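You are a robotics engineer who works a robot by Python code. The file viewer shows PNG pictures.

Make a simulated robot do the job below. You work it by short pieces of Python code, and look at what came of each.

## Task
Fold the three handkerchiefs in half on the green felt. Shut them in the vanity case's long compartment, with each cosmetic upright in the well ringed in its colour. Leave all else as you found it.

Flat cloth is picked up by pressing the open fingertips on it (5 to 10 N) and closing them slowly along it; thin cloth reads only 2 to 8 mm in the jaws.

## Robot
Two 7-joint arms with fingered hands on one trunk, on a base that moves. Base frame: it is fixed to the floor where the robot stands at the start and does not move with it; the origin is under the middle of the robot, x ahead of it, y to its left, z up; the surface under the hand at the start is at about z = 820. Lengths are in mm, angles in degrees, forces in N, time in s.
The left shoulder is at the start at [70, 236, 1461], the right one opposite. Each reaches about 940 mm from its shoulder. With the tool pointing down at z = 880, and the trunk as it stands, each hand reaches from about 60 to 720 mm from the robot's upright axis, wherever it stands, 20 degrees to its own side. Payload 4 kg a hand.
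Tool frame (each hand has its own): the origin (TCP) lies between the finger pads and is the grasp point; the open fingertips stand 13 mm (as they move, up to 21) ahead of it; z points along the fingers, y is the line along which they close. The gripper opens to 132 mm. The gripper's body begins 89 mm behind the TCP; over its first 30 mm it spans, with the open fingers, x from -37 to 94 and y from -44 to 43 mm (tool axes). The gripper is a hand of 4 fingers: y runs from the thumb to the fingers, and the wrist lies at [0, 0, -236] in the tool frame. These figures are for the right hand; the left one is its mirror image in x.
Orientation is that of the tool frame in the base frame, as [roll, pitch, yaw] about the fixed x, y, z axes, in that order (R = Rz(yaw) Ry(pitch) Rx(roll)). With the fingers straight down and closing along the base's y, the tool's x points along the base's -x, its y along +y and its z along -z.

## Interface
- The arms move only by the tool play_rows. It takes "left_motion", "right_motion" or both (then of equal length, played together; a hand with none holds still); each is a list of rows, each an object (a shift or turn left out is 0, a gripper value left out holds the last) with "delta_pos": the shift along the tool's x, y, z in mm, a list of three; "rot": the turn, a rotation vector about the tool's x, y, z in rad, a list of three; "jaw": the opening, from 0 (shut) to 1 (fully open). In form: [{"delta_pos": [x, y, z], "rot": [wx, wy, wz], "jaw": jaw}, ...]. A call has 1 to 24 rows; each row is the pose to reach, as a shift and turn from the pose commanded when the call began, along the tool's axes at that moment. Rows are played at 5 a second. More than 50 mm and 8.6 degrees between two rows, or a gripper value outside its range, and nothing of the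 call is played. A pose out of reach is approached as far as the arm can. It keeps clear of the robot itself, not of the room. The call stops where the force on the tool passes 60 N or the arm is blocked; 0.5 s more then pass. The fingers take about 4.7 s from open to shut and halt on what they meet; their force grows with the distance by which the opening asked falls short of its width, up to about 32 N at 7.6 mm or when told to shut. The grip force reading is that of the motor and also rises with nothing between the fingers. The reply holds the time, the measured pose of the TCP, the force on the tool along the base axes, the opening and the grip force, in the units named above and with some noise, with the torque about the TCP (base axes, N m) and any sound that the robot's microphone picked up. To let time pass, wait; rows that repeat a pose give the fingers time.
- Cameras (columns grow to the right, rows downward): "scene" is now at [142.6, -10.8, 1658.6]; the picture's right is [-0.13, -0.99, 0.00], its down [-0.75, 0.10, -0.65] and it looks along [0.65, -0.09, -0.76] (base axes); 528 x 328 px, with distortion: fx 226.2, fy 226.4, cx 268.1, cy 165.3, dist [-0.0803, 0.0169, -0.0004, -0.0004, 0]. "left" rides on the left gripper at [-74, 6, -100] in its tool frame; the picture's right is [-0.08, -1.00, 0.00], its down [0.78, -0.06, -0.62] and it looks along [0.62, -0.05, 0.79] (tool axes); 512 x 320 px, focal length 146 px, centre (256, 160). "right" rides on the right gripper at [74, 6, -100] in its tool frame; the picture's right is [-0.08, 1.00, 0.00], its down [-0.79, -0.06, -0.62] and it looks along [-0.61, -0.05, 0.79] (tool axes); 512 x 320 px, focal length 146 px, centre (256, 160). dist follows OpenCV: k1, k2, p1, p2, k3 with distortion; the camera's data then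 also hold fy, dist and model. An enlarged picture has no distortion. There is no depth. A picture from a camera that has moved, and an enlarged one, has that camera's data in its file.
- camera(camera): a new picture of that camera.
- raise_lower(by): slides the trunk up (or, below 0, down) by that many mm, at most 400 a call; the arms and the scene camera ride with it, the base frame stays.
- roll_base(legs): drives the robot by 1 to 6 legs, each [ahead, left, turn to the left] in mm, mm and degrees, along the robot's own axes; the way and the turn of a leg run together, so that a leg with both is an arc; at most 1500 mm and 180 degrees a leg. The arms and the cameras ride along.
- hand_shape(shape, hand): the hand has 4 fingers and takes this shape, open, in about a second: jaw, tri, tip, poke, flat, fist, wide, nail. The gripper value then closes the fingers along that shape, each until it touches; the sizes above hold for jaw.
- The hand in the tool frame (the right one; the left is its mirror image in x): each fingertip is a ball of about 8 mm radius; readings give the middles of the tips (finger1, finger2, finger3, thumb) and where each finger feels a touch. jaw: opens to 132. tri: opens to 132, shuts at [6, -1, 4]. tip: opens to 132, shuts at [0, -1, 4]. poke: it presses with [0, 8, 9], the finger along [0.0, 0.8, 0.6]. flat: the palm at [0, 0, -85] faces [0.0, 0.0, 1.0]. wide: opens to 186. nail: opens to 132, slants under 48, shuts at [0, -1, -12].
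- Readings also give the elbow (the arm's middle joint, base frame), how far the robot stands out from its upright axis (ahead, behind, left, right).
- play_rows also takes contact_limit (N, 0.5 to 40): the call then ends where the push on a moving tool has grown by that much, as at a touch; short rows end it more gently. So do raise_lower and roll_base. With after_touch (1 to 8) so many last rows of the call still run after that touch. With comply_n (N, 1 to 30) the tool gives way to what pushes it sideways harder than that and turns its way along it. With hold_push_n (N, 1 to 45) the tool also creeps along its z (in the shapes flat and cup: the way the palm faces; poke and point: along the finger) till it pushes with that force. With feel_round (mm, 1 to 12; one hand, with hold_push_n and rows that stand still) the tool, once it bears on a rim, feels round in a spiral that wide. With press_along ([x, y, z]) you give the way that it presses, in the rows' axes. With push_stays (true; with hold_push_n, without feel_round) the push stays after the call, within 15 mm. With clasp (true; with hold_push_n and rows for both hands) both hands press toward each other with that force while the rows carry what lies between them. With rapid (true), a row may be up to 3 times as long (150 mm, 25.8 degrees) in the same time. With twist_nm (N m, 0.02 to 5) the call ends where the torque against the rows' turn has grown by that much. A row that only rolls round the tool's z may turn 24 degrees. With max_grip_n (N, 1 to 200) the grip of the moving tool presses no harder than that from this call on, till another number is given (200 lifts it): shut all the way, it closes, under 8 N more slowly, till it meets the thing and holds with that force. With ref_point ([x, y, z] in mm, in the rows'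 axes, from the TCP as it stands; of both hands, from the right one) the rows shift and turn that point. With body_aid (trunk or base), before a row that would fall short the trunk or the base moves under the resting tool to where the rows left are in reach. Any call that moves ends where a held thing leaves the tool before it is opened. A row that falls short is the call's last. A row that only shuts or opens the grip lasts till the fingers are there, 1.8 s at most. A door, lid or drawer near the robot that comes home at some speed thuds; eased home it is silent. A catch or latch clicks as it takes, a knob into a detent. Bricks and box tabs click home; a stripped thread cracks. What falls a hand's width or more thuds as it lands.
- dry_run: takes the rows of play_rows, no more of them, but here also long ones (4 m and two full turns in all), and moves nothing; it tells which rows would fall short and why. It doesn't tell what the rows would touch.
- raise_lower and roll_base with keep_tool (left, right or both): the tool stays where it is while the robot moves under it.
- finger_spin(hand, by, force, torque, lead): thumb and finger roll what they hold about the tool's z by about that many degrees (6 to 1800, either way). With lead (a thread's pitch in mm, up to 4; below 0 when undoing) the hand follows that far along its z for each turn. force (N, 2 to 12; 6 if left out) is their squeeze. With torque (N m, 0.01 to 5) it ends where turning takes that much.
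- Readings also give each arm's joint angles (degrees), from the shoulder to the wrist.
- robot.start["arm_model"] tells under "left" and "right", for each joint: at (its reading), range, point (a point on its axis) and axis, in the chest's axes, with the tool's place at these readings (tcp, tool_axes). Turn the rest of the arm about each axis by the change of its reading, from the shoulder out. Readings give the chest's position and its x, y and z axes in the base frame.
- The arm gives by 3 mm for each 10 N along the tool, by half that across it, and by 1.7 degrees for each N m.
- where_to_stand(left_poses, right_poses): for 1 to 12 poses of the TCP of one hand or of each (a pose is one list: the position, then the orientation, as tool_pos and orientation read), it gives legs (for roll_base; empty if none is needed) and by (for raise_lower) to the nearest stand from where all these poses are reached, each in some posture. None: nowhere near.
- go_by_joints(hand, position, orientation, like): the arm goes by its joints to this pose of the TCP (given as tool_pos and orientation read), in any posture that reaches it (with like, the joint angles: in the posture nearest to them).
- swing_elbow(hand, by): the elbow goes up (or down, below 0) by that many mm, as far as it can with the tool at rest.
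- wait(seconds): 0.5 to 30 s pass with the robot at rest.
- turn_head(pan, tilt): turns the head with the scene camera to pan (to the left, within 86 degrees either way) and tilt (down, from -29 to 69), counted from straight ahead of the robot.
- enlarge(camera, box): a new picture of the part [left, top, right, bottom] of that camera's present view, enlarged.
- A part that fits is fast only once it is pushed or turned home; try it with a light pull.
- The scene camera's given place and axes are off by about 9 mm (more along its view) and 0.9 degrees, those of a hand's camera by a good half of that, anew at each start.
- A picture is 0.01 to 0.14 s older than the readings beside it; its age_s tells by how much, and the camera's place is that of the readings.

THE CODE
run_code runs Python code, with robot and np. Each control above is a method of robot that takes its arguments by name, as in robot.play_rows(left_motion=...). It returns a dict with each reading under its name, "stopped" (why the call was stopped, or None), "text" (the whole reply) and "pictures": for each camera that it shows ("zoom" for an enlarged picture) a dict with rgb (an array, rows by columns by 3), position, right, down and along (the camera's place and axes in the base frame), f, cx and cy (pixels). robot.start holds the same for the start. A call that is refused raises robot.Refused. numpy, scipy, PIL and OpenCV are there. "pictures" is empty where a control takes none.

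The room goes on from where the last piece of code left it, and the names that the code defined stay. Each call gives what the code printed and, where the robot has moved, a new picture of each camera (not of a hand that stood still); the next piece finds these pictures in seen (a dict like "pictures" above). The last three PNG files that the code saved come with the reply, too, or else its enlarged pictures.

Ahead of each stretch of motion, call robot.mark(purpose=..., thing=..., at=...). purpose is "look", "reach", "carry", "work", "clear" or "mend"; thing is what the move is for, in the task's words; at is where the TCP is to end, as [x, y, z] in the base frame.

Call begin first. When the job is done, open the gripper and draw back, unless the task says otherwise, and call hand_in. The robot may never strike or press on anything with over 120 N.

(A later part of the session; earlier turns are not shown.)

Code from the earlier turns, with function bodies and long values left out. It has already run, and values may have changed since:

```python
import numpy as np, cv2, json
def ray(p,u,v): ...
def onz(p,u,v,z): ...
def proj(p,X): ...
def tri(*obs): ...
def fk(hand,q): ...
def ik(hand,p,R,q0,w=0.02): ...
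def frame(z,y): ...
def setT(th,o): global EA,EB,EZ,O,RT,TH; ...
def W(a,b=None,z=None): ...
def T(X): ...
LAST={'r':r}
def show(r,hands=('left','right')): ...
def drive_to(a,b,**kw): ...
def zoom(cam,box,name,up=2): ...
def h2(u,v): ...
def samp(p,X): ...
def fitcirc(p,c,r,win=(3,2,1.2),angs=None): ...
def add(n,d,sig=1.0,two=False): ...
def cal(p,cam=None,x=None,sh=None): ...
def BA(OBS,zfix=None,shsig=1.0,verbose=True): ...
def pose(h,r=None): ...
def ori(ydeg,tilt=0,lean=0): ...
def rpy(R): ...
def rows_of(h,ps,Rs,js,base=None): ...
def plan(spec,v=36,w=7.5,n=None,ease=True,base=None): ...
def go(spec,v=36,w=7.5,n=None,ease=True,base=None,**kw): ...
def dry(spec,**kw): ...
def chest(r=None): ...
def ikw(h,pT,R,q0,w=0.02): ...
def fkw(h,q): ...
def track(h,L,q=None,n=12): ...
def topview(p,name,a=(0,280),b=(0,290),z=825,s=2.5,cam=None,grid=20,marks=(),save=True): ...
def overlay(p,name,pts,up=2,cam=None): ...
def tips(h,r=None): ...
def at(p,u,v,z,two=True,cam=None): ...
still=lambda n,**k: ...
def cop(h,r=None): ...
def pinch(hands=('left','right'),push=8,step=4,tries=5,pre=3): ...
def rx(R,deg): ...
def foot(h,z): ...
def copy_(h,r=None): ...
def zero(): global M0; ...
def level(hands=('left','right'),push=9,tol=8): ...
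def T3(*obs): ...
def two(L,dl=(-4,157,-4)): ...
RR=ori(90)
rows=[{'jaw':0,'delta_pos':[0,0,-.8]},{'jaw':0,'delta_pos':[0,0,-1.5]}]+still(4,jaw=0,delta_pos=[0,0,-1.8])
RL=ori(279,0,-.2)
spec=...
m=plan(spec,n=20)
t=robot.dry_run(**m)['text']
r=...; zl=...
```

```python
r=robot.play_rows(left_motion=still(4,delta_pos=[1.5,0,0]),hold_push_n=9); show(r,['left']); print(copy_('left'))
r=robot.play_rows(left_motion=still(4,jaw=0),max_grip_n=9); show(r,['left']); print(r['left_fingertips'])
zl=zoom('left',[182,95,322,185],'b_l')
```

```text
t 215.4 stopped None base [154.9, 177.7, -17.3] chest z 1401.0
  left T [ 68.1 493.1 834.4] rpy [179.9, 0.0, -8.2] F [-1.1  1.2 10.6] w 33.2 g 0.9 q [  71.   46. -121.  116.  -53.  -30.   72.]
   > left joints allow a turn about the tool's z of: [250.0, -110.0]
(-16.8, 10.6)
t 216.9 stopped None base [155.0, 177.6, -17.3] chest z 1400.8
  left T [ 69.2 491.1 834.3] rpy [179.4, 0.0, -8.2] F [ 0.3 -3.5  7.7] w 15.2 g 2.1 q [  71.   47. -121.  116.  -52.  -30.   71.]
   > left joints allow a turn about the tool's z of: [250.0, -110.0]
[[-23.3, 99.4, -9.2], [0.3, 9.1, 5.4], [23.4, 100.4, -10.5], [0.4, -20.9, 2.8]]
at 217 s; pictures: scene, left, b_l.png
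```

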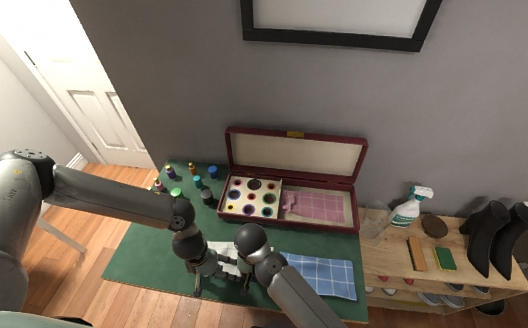

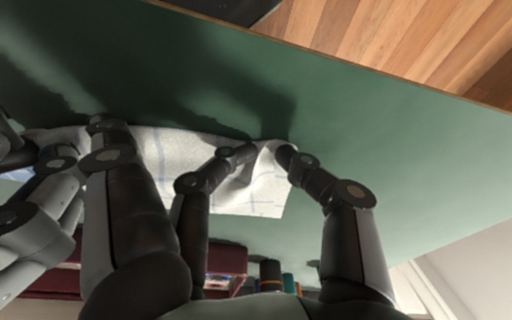

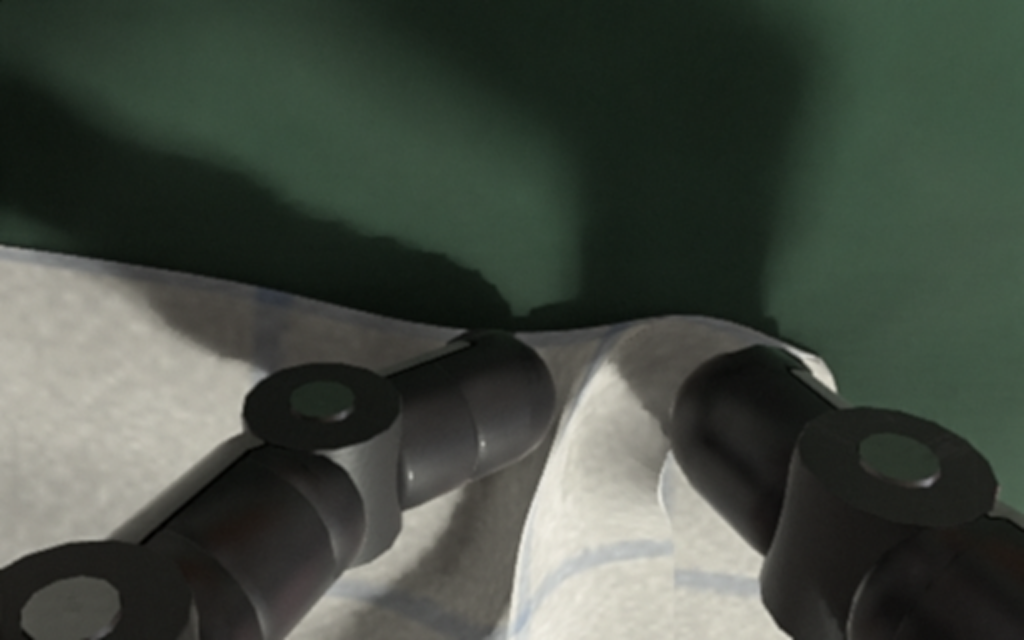

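```python
r=robot.play_rows(left_motion=still(6,jaw=0),max_grip_n=9); show(r,['left']); print(r['left_fingertips'])
zl=zoom('left',[182,95,322,185],'b_l')
```

```text
t 218.7 stopped None base [155.0, 177.7, -17.3] chest z 1401.0
  left T [ 68.6 495.4 833.5] rpy [-180.0, 0.0, -8.2] F [-0.4  3.9  7.8] w 5.7 g 8.4 q [  71.   47. -121.  116.  -53.  -30.   71.]
   > left joints allow a turn about the tool's z of: [250.0, -110.0]
[[-23.1, 81.3, 1.9], [0.4, -4.1, -0.1], [22.8, 88.1, 0.7], [-0.3, -16.7, 1.8]]
at 219 s; pictures: scene, left, b_l.png
```

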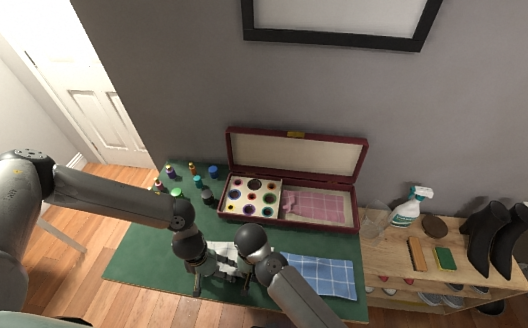

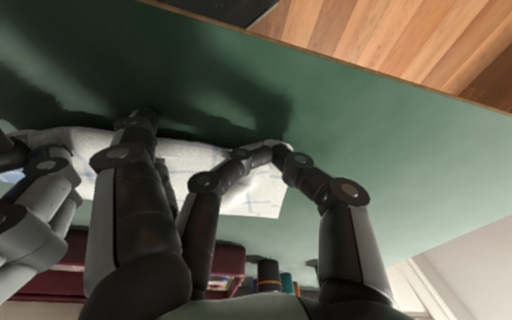

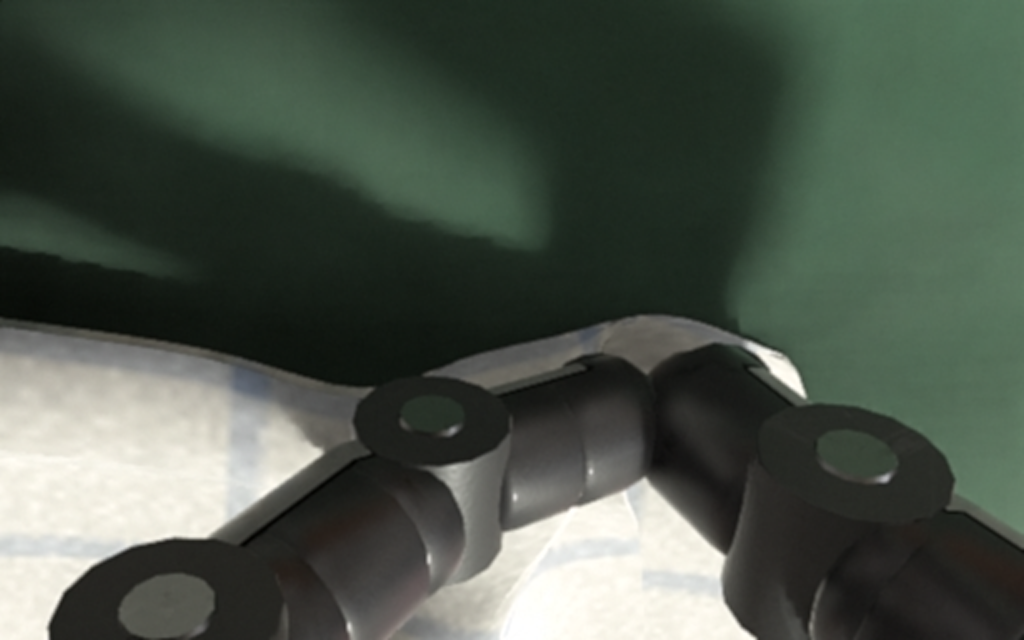

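```python
robot.mark(purpose='mend',thing='white handkerchief',at=W(68,492,868).tolist())
p0,R0=pose('left'); ps=[W(68,494,z) for z in (838,848,860,868)]+[W(68,494,868)]*10
angs=[279]*4+list(np.array([0.04,.12,.24,.37,.5,.63,.76,.88,.96,1])*(-182)+279)
js=[w/132 for w in (10,16,22,28)]+[None]*10
rows=rows_of('left',ps,[ori(a) for a in angs],js)
for k in range(4,14): rows[k]['delta_pos']=rows[3]['delta_pos']
t=robot.dry_run(left_motion=rows)['text']; print(t.split('\n')[0])
if t.startswith('every row'):
    r=robot.play_rows(left_motion=rows); show(r)
    zl=zoom('left',[130,60,370,210],'b_l'); overlay(zl,'b_l',foot('left',823))
    topview(zl,'tl',a=(30,210),b=(400,580),s=4,z=823);
```

```text
left hand would fall short: row 14 (row 14: joint 5, 7 at its end (1 is at the shoulder); short by 1.0 mm and 71.0 degrees; another posture of the arm reaches the last pose; with body_aid the robot looks for a place from which the rows are in reach)
at 219 s; pictures: scene
```

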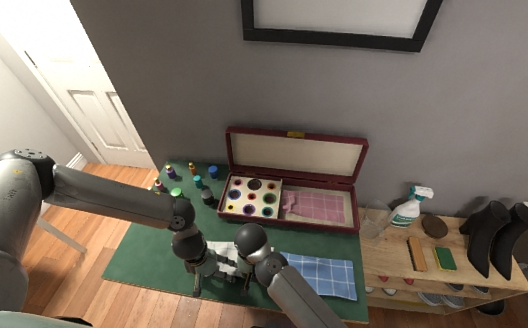

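```python
angs=[279]*4+list(np.array([0.04,.12,.24,.37,.5,.63,.76,.88,.96,1])*(-177)+279)
rows=rows_of('left',ps,[ori(a) for a in angs],js)
t=robot.dry_run(left_motion=rows)['text']; print(t.split('\n')[0])
if t.startswith('every row'):
    r=robot.play_rows(left_motion=rows); show(r)
    zl=zoom('left',[130,60,370,210],'b_l'); overlay(zl,'b_l',foot('left',823))
    topview(zl,'tl',a=(30,210),b=(400,580),s=4,z=823);
```

```text
every row is in reach
t 221.9 stopped None base [155.0, 177.7, -17.3] chest z 1400.6
  left T [ 66.8 492.2 865.9] rpy [-179.6, 0.0, 174.9] F [0.  0.2 0. ] w 27.9 g 0.0 q [  78.   46. -125.  121.  -54.  -28. -100.]
  right T [ 89.3 347.1 864. ] rpy [-179.9, 0.1, 162.8] F [0.2 0.6 0.2] w 0.0 g 10.3 q [   4.   -3.  -50.   97.    3. -102.  -43.]
   > left joints allow a turn about the tool's z of: [80.0, -280.0]
at 222 s; pictures: scene, left, b_l.png, tl.png
```

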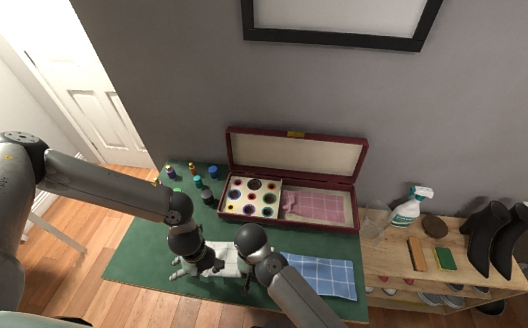

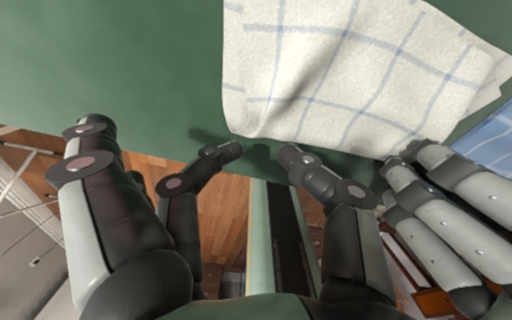

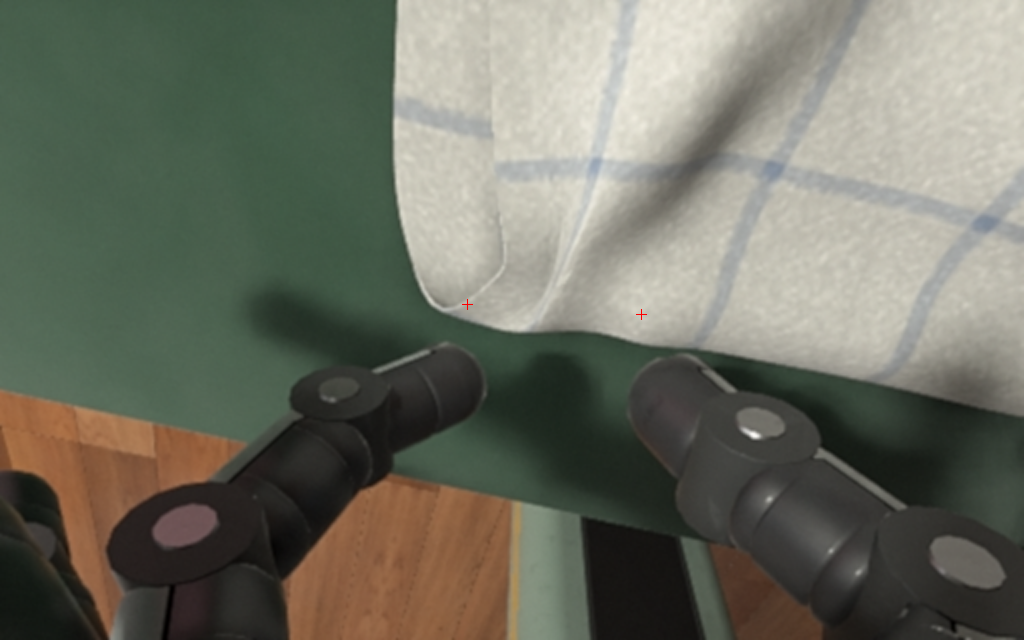

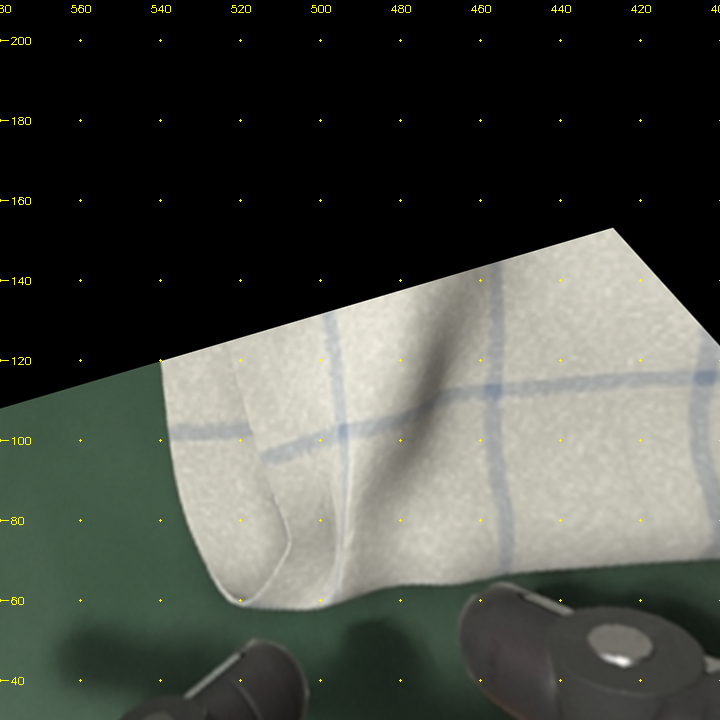

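```python
RL=ori(100)
spec={'left':[([70,488,850],RL,30),([70,488,838.5],RL,30)],'right':[([88,358,862],RR),([87,364,858],RR)]}
m=plan(spec,v=10); t=robot.dry_run(**m)['text']; print(t.split('\n')[0])
if t.startswith('every row'):
    r=robot.play_rows(**m); show(r); zero()
    r=robot.play_rows(left_motion=still(5),hold_push_n=9); show(r,['left']); print(copy_('left'))
    zl=zoom('left',[150,80,350,200],'b_l')
```

```text
every row is in reach
t 223.4 stopped None base [155.0, 177.7, -17.3] chest z 1400.6
  left T [ 70.9 488.  838.1] rpy [-180.0, -0.1, 173.4] F [-0.2  0.4 -0.1] w 29.5 g 0.0 q [  75.   44. -126.  116.  -51.  -29. -104.]
  right T [ 86.8 364.4 857.6] rpy [179.9, -0.1, 163.1] F [-0.1 -0.1  0.7] w 0.0 g 9.8 q [   5.   -5.  -51.   94.    3. -100.  -42.]
   > left joints allow a turn about the tool's z of: [70.0, -280.0]
   > right joints allow a turn about the tool's z of: [260.0, -40.0]
t 224.7 stopped None base [154.9, 177.7, -17.3] chest z 1400.5
  left T [ 71.1 488.1 834.4] rpy [-180.0, 0.0, 173.5] F [-1.2  1.3  9.7] w 31.5 g 0.1 q [  75.   44. -126.  116.  -50.  -29. -104.]
   > left joints allow a turn about the tool's z of: [70.0, -290.0]
(5.6, 9.8)
at 225 s; pictures: scene, right, left, b_l.png
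```

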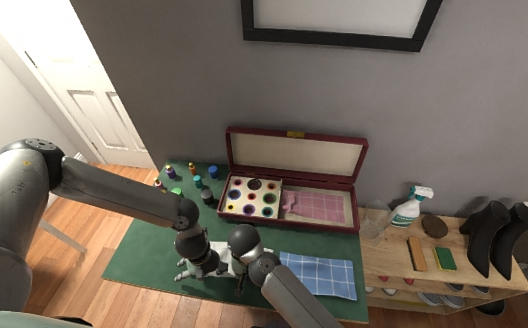

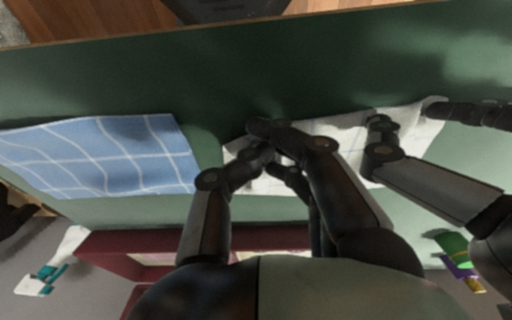

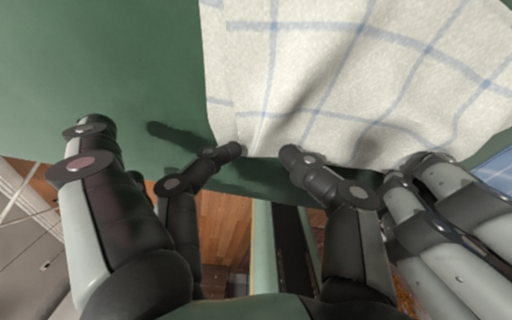

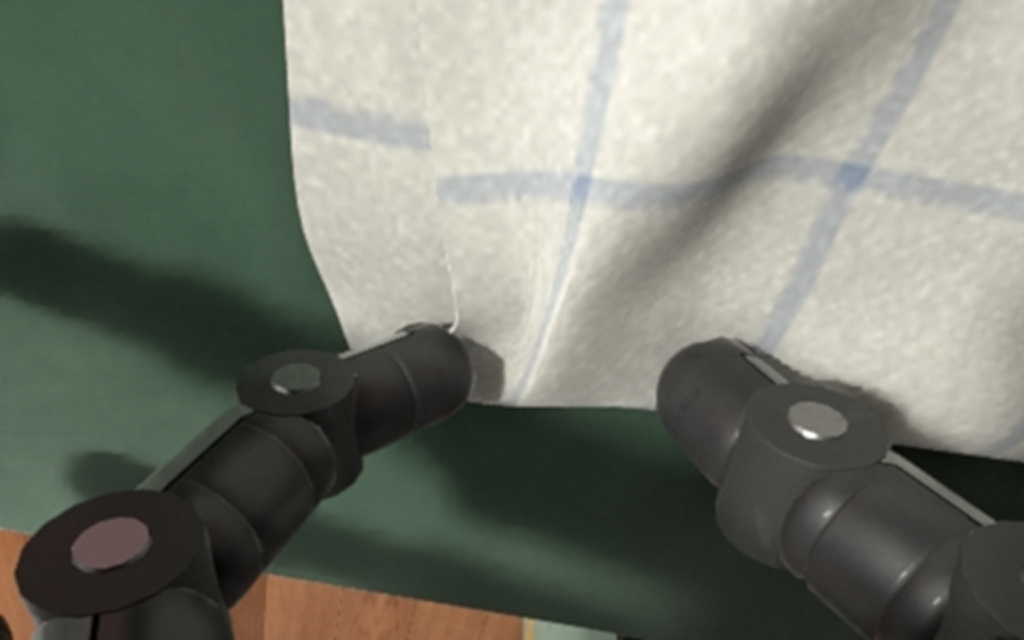

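```python
r=robot.play_rows(left_motion=still(10,jaw=0),max_grip_n=9); show(r,['left']); print(r['left_fingertips'])
zl=zoom('left',[182,85,322,185],'b_l')
```

```text
t 228.5 stopped None base [155.0, 177.7, -17.3] chest z 1400.5
  left T [ 71.8 486.1 833.8] rpy [-179.8, 0.1, 173.3] F [ 0.2 -2.1  6.6] w 10.1 g 8.6 q [  75.   43. -126.  116.  -50.  -29. -104.]
   > left joints allow a turn about the tool's z of: [70.0, -290.0]
[[-23.4, 76.6, 3.9], [-0.2, 1.6, 1.9], [22.7, 77.5, 4.5], [-0.2, -16.0, 1.6]]
at 229 s; pictures: scene, left, b_l.png
```

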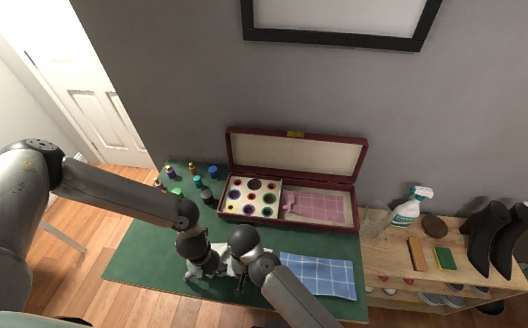

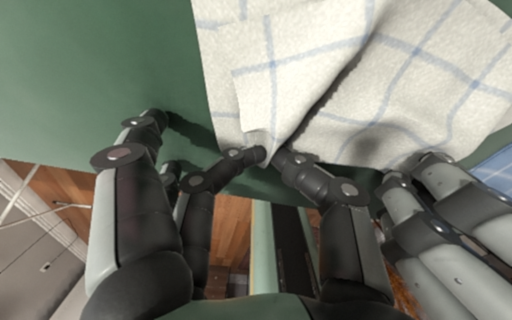

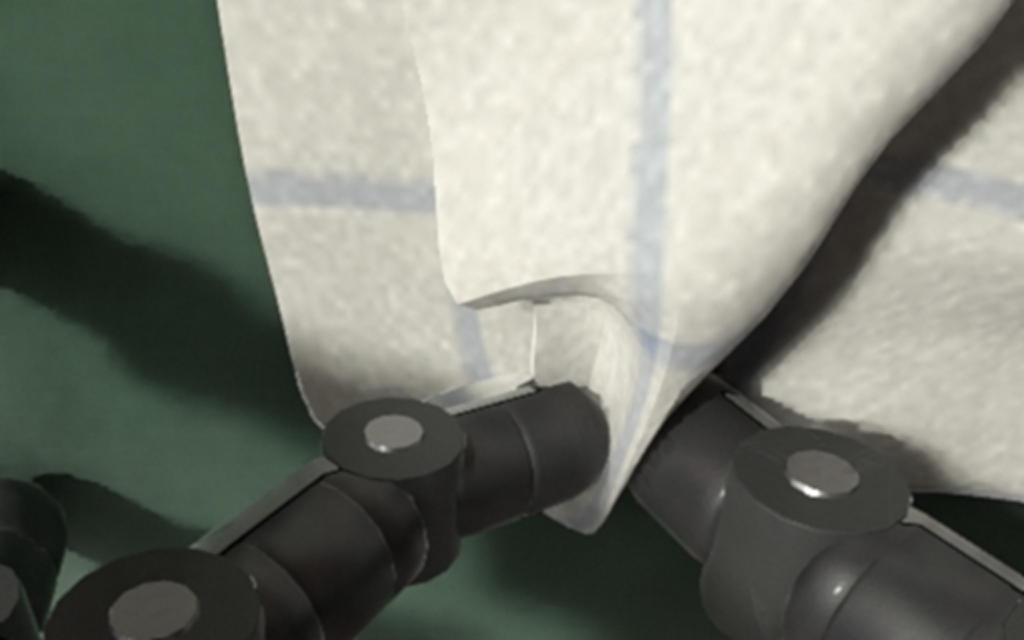

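```python
robot.mark(purpose='carry',thing='white handkerchief',at=W(190,350,1012).tolist())
spec={'left':[([78,487,860],ori(98)),([140,484,942],ori(90,8)),([186,482,1008],ori(90,22))],'right':[([88,360,868],RR),([146,354,946],ori(90,8)),([190,352,1012],ori(90,22))]}
m=plan(spec,v=16); t=robot.dry_run(**m)['text']; print(t.split('\n')[0])
if t.startswith('every row'):
    r=go(spec,v=16); print(r['left_fingertips'],r['right_fingertips'])
    zr=zoom('right',[160,0,500,210],'b_r'); zl=zoom('left',[150,0,490,210],'b_l')
```

```text
every row is in reach
t 232.8 stopped None base [155.0, 177.7, -17.3] chest z 1399.3
  left T [ 185.2  483.5 1005.6] rpy [179.7, 22.0, 162.7] F [-0.2  0.2  0. ] w 7.5 g 8.9 q [  96.   49. -119.  132.  -64.  -36. -102.]
  right T [ 191.   350.9 1011.4] rpy [179.8, 22.0, 163.1] F [ 0.1 -0.9  0.6] w 0.0 g 10.1 q [  22.    0.  -57.  109.   -0. -108.  -33.]
   > left joints allow a turn about the tool's z of: [70.0, -280.0]
   > right joints allow a turn about the tool's z of: [240.0, -90.0]
[[-23.4, 76.6, 3.9], [-0.2, 1.6, 1.9], [22.7, 77.5, 4.5], [-0.8, -14.6, 2.2]] [[22.9, -5.5, 3.5], [-0.6, 17.3, 6.7], [-23.3, 7.4, 2.7], [0.3, -0.2, 0.8]]
at 233 s; pictures: scene, right, left, b_r.png, b_l.png
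```

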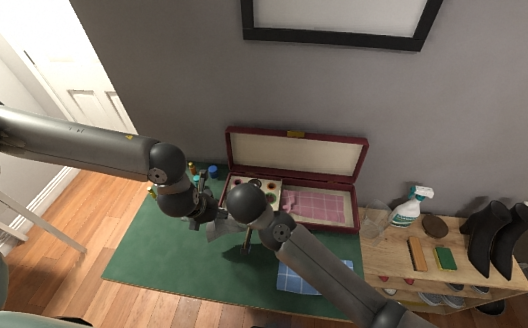

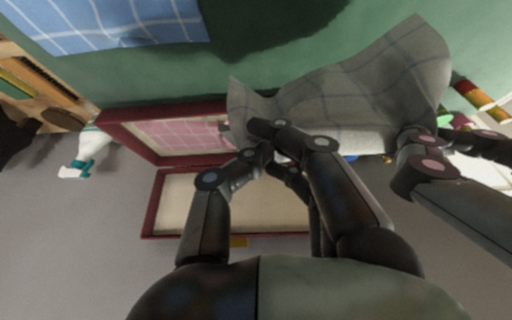

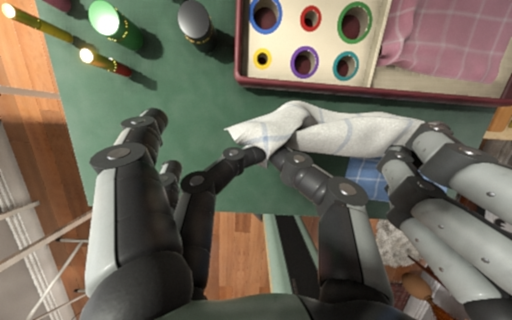

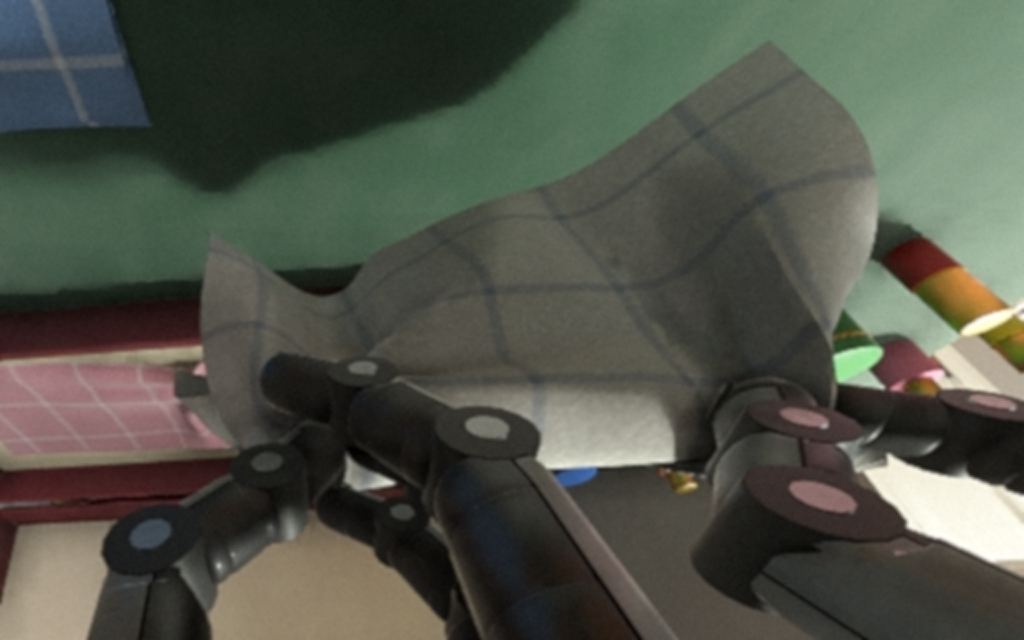

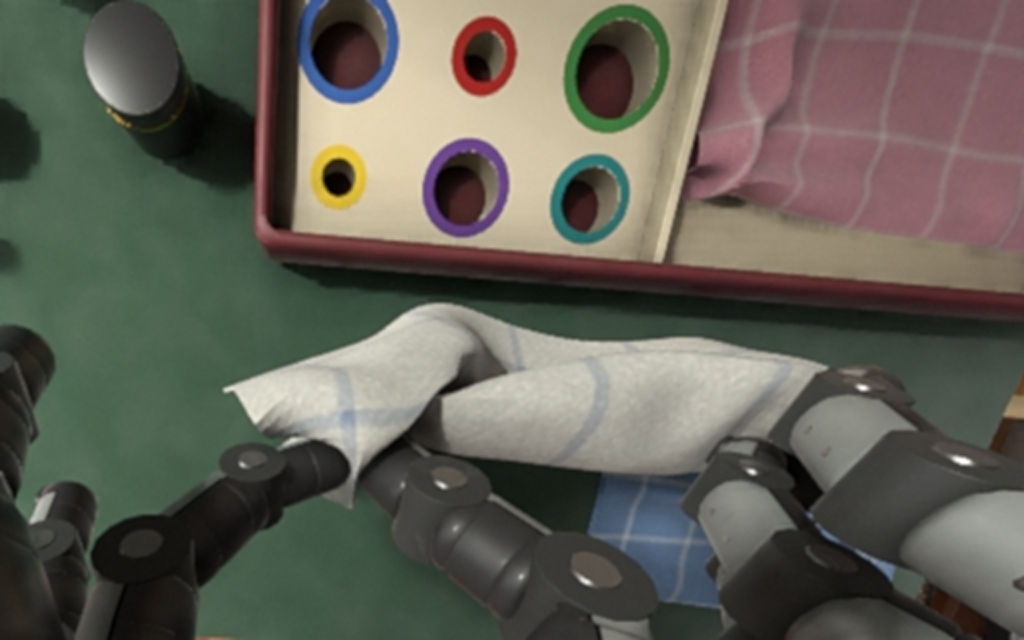

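```python
robot.mark(purpose='carry',thing='white handkerchief',at=W(323,100,852).tolist())
L=[(260,150,1018,26),(375,100,1015,30),(432,100,982,31)]
spec={'left':[([a-4,b+132,z-4],ori(90,t)) for a,b,z,t in L],'right':[([a,b,z],ori(90,t)) for a,b,z,t in L]}
m=plan(spec,v=28); t=robot.dry_run(**m)['text']; print(t.split('\n')[0])
if t.startswith('every row'):
    r=go(spec,v=28)
    zs=zoom('scene',[255,120,385,240],'c_s')
```

```text
every row is in reach
t 237.8 stopped None base [155.0, 177.7, -17.3] chest z 1399.3
  left T [428.4 231.1 977.3] rpy [180.0, 30.7, 162.8] F [-0.1  0.3  0. ] w 7.5 g 8.7 q [  88.   -2. -118.   66.  -54.  -20. -110.]
  right T [430.8  99.3 982.7] rpy [-179.9, 30.9, 162.7] F [ 0.2 -0.9  1.2] w 0.0 g 10.4 q [ 22.   2. -13.  90.  -0. -81. -77.]
   > left joints allow a turn about the tool's z of: [80.0, -360.0]
   > right joints allow a turn about the tool's z of: [100.0, -240.0]
at 238 s; pictures: scene, right, left, c_s.png
```

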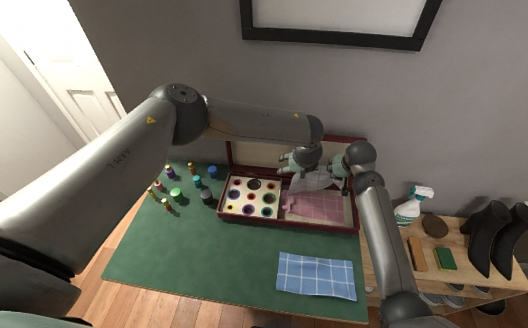

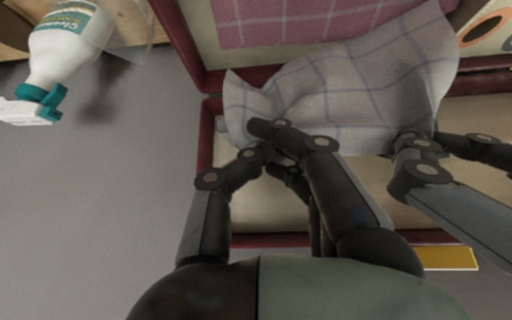

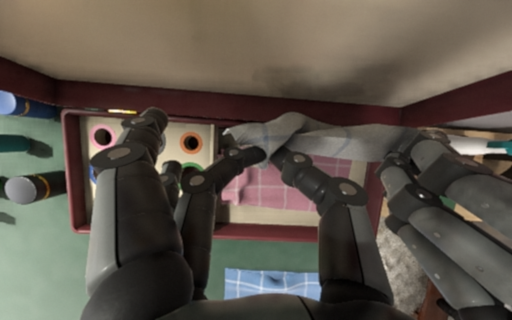

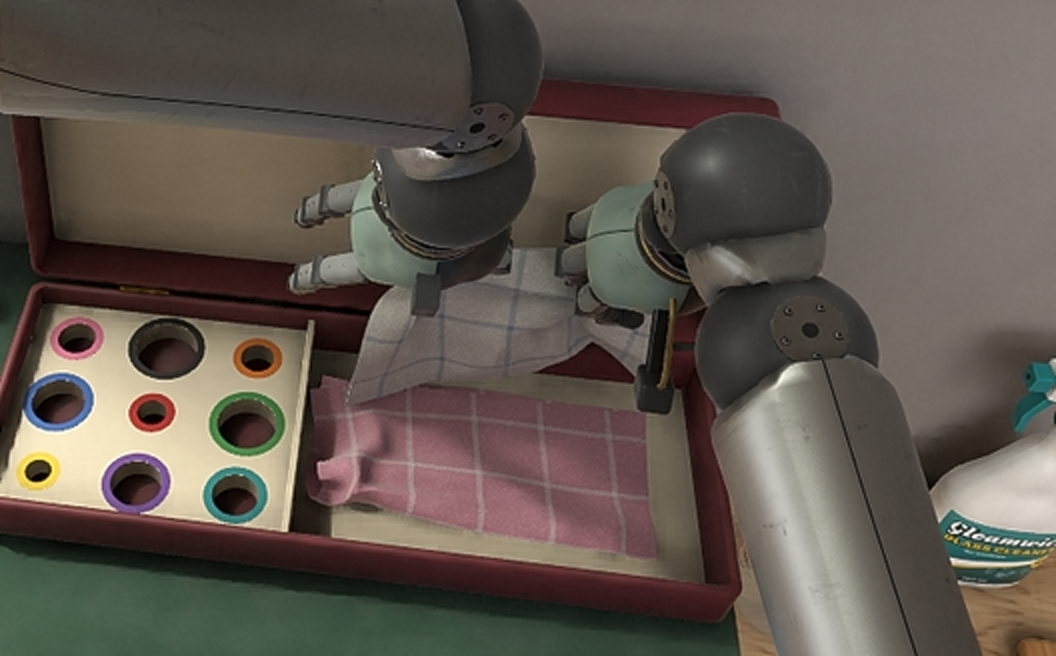

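```python
spec={'left':[([422,232,958],ori(90,29)),([385,232,935],ori(90,20)),([342,232,893],ori(90,7)),([317,232,873],ori(90,0))],
      'right':[([427,100,960],ori(90,29)),([391,100,930],ori(90,20)),([345,100,878],ori(90,6)),([322,100,851],ori(90,0))]}
r=go(spec,v=14)
zs=zoom('scene',[255,165,375,255],'c_s'); zl=zoom('left',[170,0,470,190],'b_l')
```

```text
t 241.3 stopped None base [155.0, 177.7, -17.3] chest z 1399.3
  left T [317.9 231.4 872.7] rpy [-180.0, 0.3, 163.0] F [0.2 0.1 0. ] w 7.5 g 9.1 q [  78.   -9. -118.   46.  -62.    8. -120.]
  right T [322.4  99.7 850.7] rpy [-180.0, -0.2, 163.2] F [0.2 0.3 1.4] w 0.0 g 9.9 q [ 21.  -3.  -6.  74.  -5. -96. -79.]
   > left joints allow a turn about the tool's z of: [70.0, -360.0]
   > right joints allow a turn about the tool's z of: [150.0, -170.0]
at 242 s; pictures: scene, right, left, c_s.png, b_l.png
```

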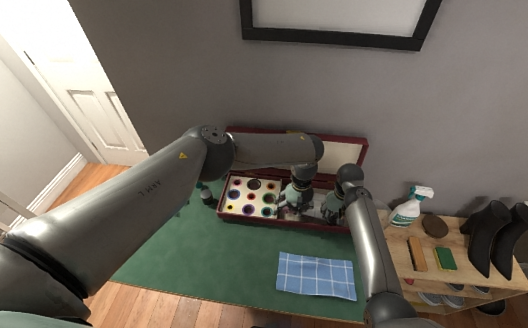

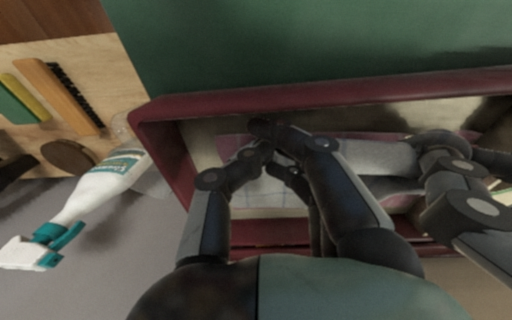

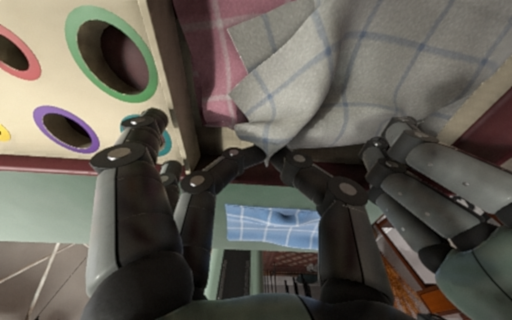

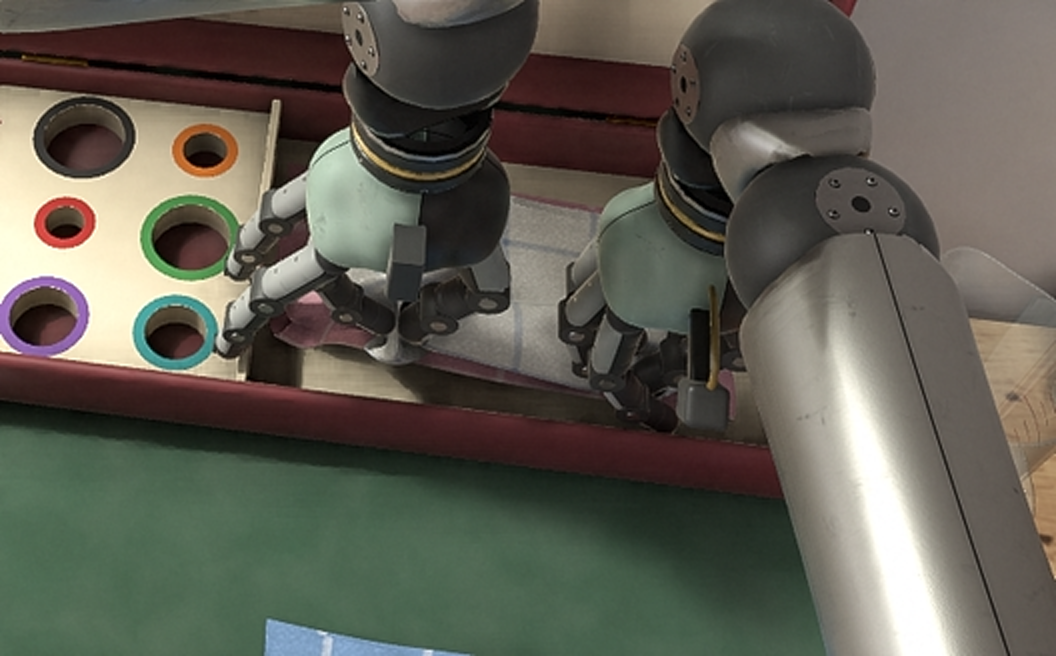

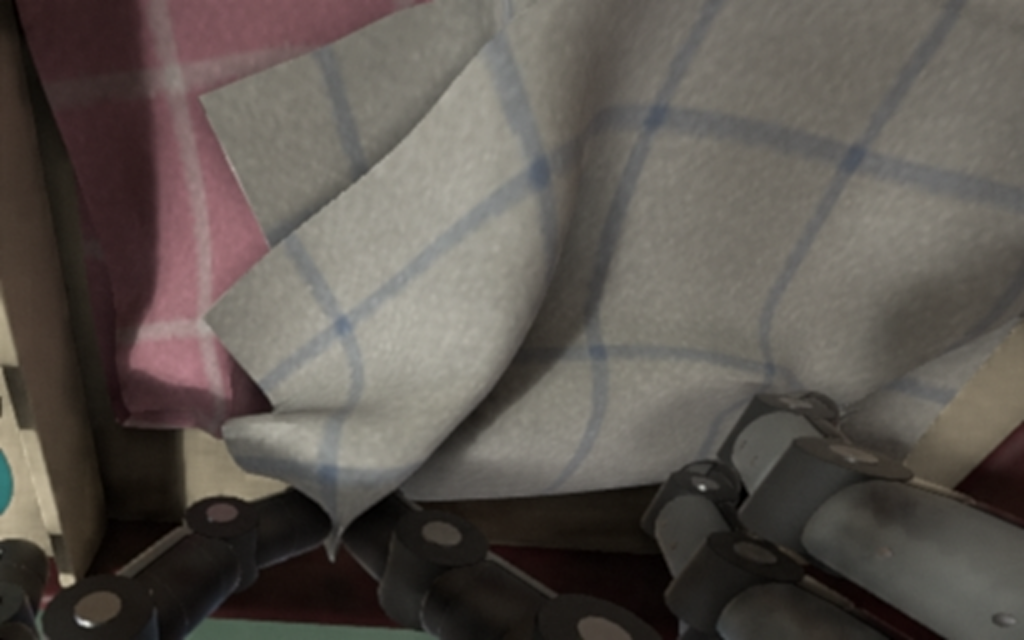

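```python
robot.mark(purpose='clear',thing='white handkerchief',at=W(322,92,900).tolist())
ws=(12,20,28,32,32)
r=robot.play_rows(left_motion=[{'jaw':w/132,'delta_pos':[0,4,0]} for w in ws],right_motion=[{'delta_pos':[0,-3,2],'jaw':w/132} for w in ws]); show(r)
r=go({'left':[([335,240,905],ori(90,8),30)],'right':[([318,92,905],ori(90,5),30)]},v=18)
zs=zoom('scene',[255,165,375,255],'c_s'); zl=zoom('left',[170,0,470,190],'b_l')
topview(zl,'tl',a=(280,470),b=(60,320),s=3.5,z=833);
```

```text
t 244.2 stopped None base [155.0, 177.7, -17.3] chest z 1399.3
  left T [317.8 235.4 873.1] rpy [-180.0, 0.3, 163.0] F [-0.1  0.1  0.1] w 29.9 g 0.1 q [  78.   -8. -118.   47.  -62.    7. -119.]
  right T [322.3  97.  848.7] rpy [-180.0, -0.1, 163.2] F [0.1 0.  2.1] w 32.3 g 0.1 q [ 21.  -3.  -6.  74.  -5. -95. -79.]
   > left joints allow a turn about the tool's z of: [70.0, -360.0]
   > right joints allow a turn about the tool's z of: [170.0, -190.0]
t 245.8 stopped None base [155.0, 177.7, -17.3] chest z 1399.3
  left T [334.4 239.8 904.3] rpy [179.9, 7.9, 163.0] F [-0.2  0.2 -0.2] w 29.3 g 0.0 q [  82.   -3. -115.   60.  -61.   -3. -114.]
  right T [317.7  91.7 904.6] rpy [179.9, 5.2, 162.7] F [-0.  -0.2  0.3] w 30.4 g 0.1 q [  17.   -2.   -6.   88.   -6. -100.  -78.]
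   > left joints allow a turn about the tool's z of: [80.0, -360.0]
   > right joints allow a turn about the tool's z of: [310.0, -150.0]
at 246 s; pictures: scene, right, left, c_s.png, b_l.png, tl.png
```

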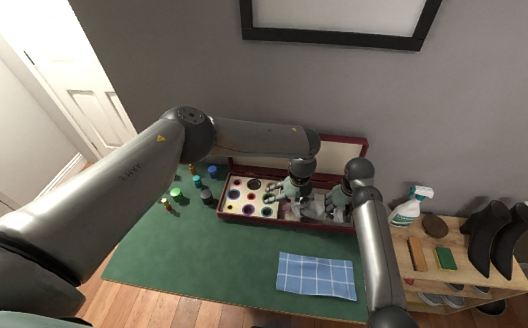

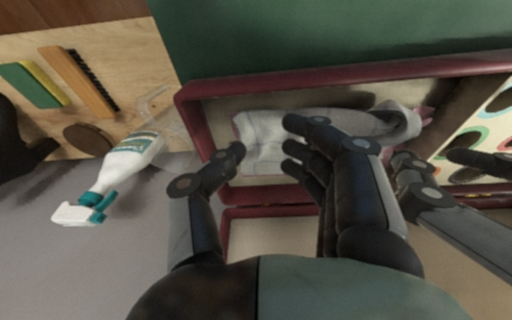

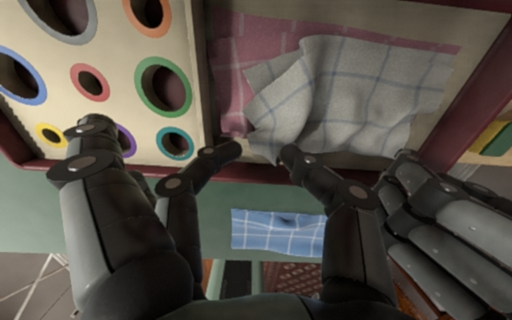

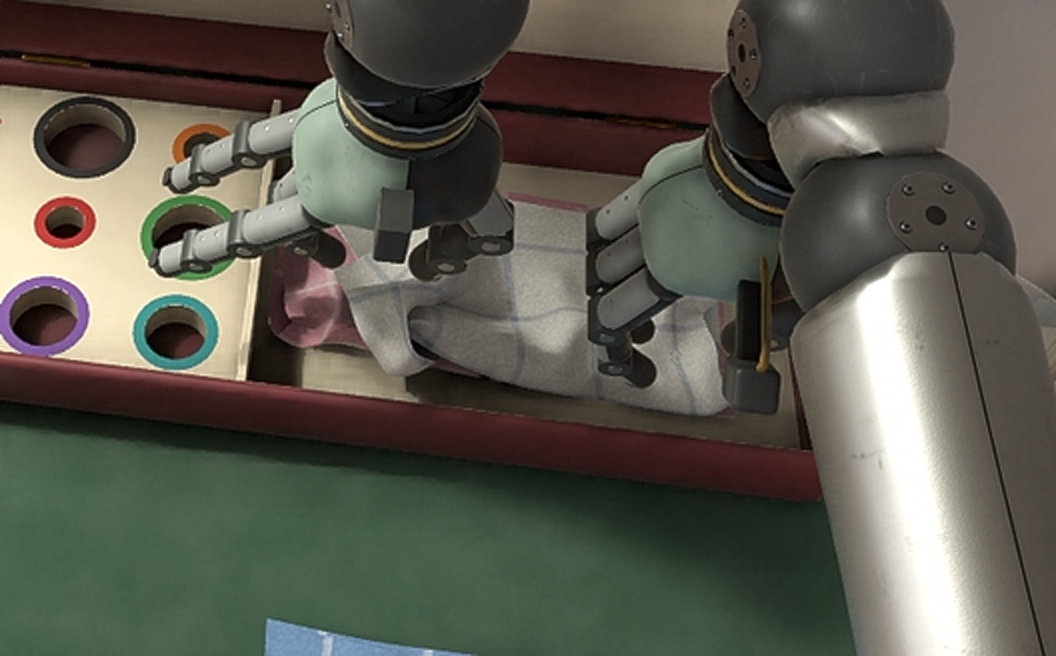

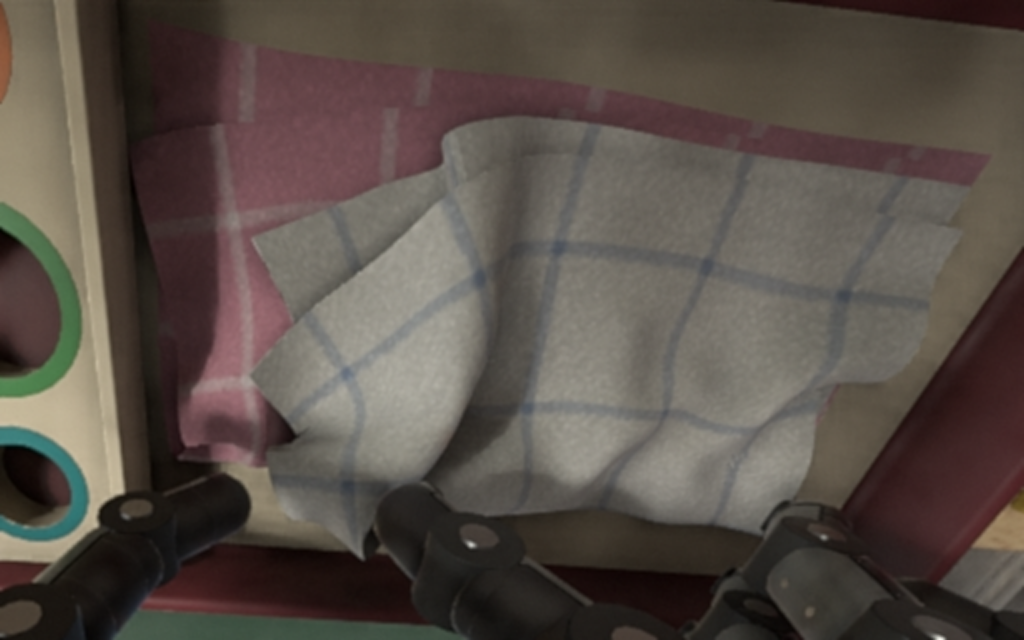

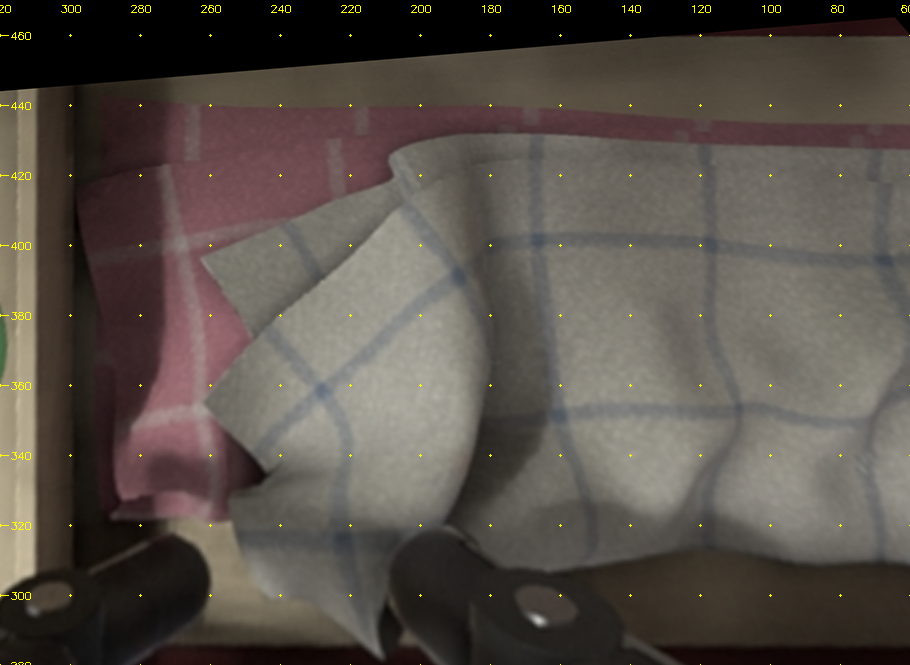

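```python
robot.mark(purpose='mend',thing='white handkerchief',at=W(324,280,848).tolist())
def tcp_for(tipT,R,tip):   # TCP place that puts the tool-frame point tip at tipT
    return np.array(tipT,float)-RT.T@(R@np.array(tip,float))
RS=ori(90,0,7); TH_=[0,-16,3.5]
pL=tcp_for([322,234,848],RS,TH_); print(pL)
spec={'left':[(pL+[0,0,25],RS,13),(pL,RS,13)],'right':[([328,104,880],ori(90,0,3),26),([330,104,856],ori(90,0,3),26)]}
m=plan(spec,v=14); t=robot.dry_run(**m)['text']; print(t.split('\n')[0])
if t.startswith('every row'):
    r=robot.play_rows(**m); show(r)
    r=robot.play_rows(left_motion=still(6),right_motion=still(6),hold_push_n=3.5); show(r); print(T(tips('left')).round())
    zl=zoom('left',[170,0,470,190],'b_l')
```

```text
[322.    249.454 853.424]
every row is in reach
t 248.2 stopped None base [155.0, 177.7, -17.3] chest z 1399.3
  left T [322.3 251.1 853.3] rpy [173.0, 0.1, 162.9] F [0.  0.  0.1] w 13.6 g 0.1 q [  74.  -18. -125.   30.  -66.   12. -124.]
  right T [329.8 103.9 856.1] rpy [176.9, -0.1, 163.2] F [-0.2  0.3  0. ] w 26.0 g 0.0 q [ 22.  -5.  -2.  74.  -6. -96. -80.]
   > left joints allow a turn about the tool's z of: [60.0, -70.0]
   > right joints allow a turn about the tool's z of: [100.0, -190.0]
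t 249.8 stopped None base [155.0, 177.7, -17.3] chest z 1399.3
  left T [321.9 251.  846.8] rpy [173.1, 0.1, 162.8] F [0.1 0.2 0.5] w 13.6 g 0.0 q [  72.  -19. -127.   28.  -65.   14. -124.]
  right T [330.  104.3 849.7] rpy [177.0, -0.1, 163.2] F [-0.5 -0.1  3.6] w 26.6 g 0.0 q [ 22.  -5.  -2.  72.  -6. -94. -80.]
   > left joints allow a turn about the tool's z of: [60.0, -30.0]
   > right joints allow a turn about the tool's z of: [110.0, -190.0]
[[345. 352. 871.]
 [322. 265. 843.]
 [299. 352. 871.]
 [322. 235. 842.]]
at 250 s; pictures: scene, right, left, b_l.png
```

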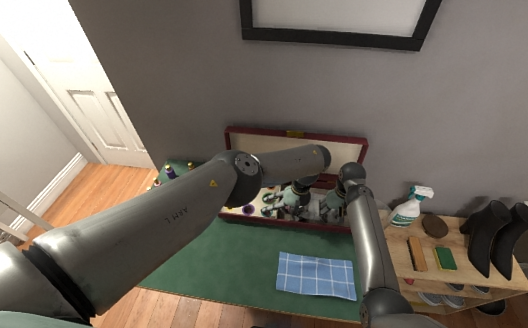

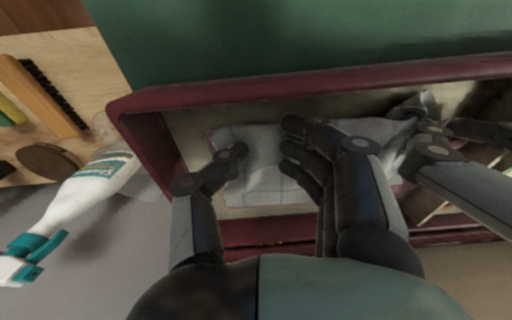

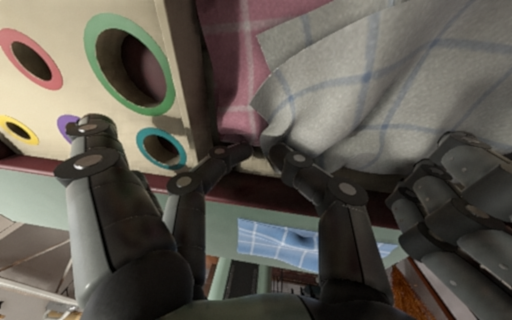

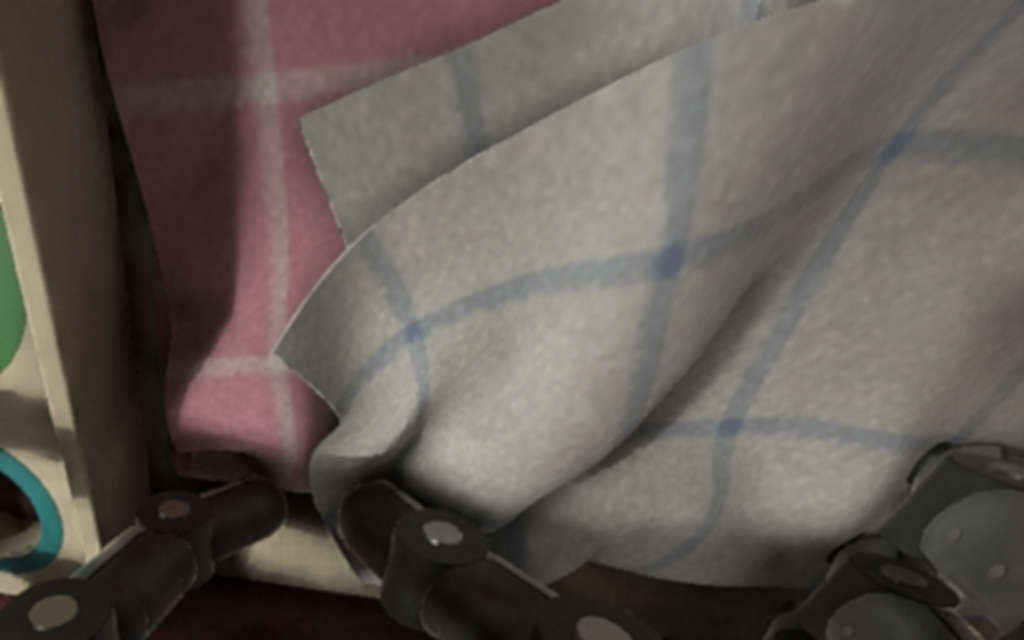

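```python
import inspect
show(LAST['r'],['left','right'])
```

```text
t 249.8 stopped None base [155.0, 177.7, -17.3] chest z 1399.3
  left T [321.9 251.  846.8] rpy [173.1, 0.1, 162.8] F [0.1 0.2 0.5] w 13.6 g 0.0 q [  72.  -19. -127.   28.  -65.   14. -124.]
  right T [330.  104.3 849.7] rpy [177.0, -0.1, 163.2] F [-0.5 -0.1  3.6] w 26.6 g 0.0 q [ 22.  -5.  -2.  72.  -6. -94. -80.]
   > left joints allow a turn about the tool's z of: [60.0, -30.0]
   > right joints allow a turn about the tool's z of: [110.0, -190.0]
at 250 s; pictures: none, as the robot has not moved
```

```python
pl=robot.camera(camera='left')['pictures']['left']; pl=dict(pl); pl['cam']='left'
p=zoom('left',(96,20,416,300),'zl')
topview(p,'tvl',a=(270,475),b=(10,320),z=838,s=3)
zoom('scene',(200,60,400,185),'zs')
print(tips('left'),tips('right'))
```

```text
[[758.44   77.961 870.83 ]
 [710.866   1.893 843.371]
 [714.277  91.528 870.737]
 [701.785 -26.775 842.149]] [[ 655.359 -127.773  845.52 ]
 [ 677.468 -134.119  845.196]
 [ 699.932 -141.022  845.449]
 [ 664.039 -175.485  845.622]]
at 250 s; pictures: zl.png, tvl.png, zs.png
```

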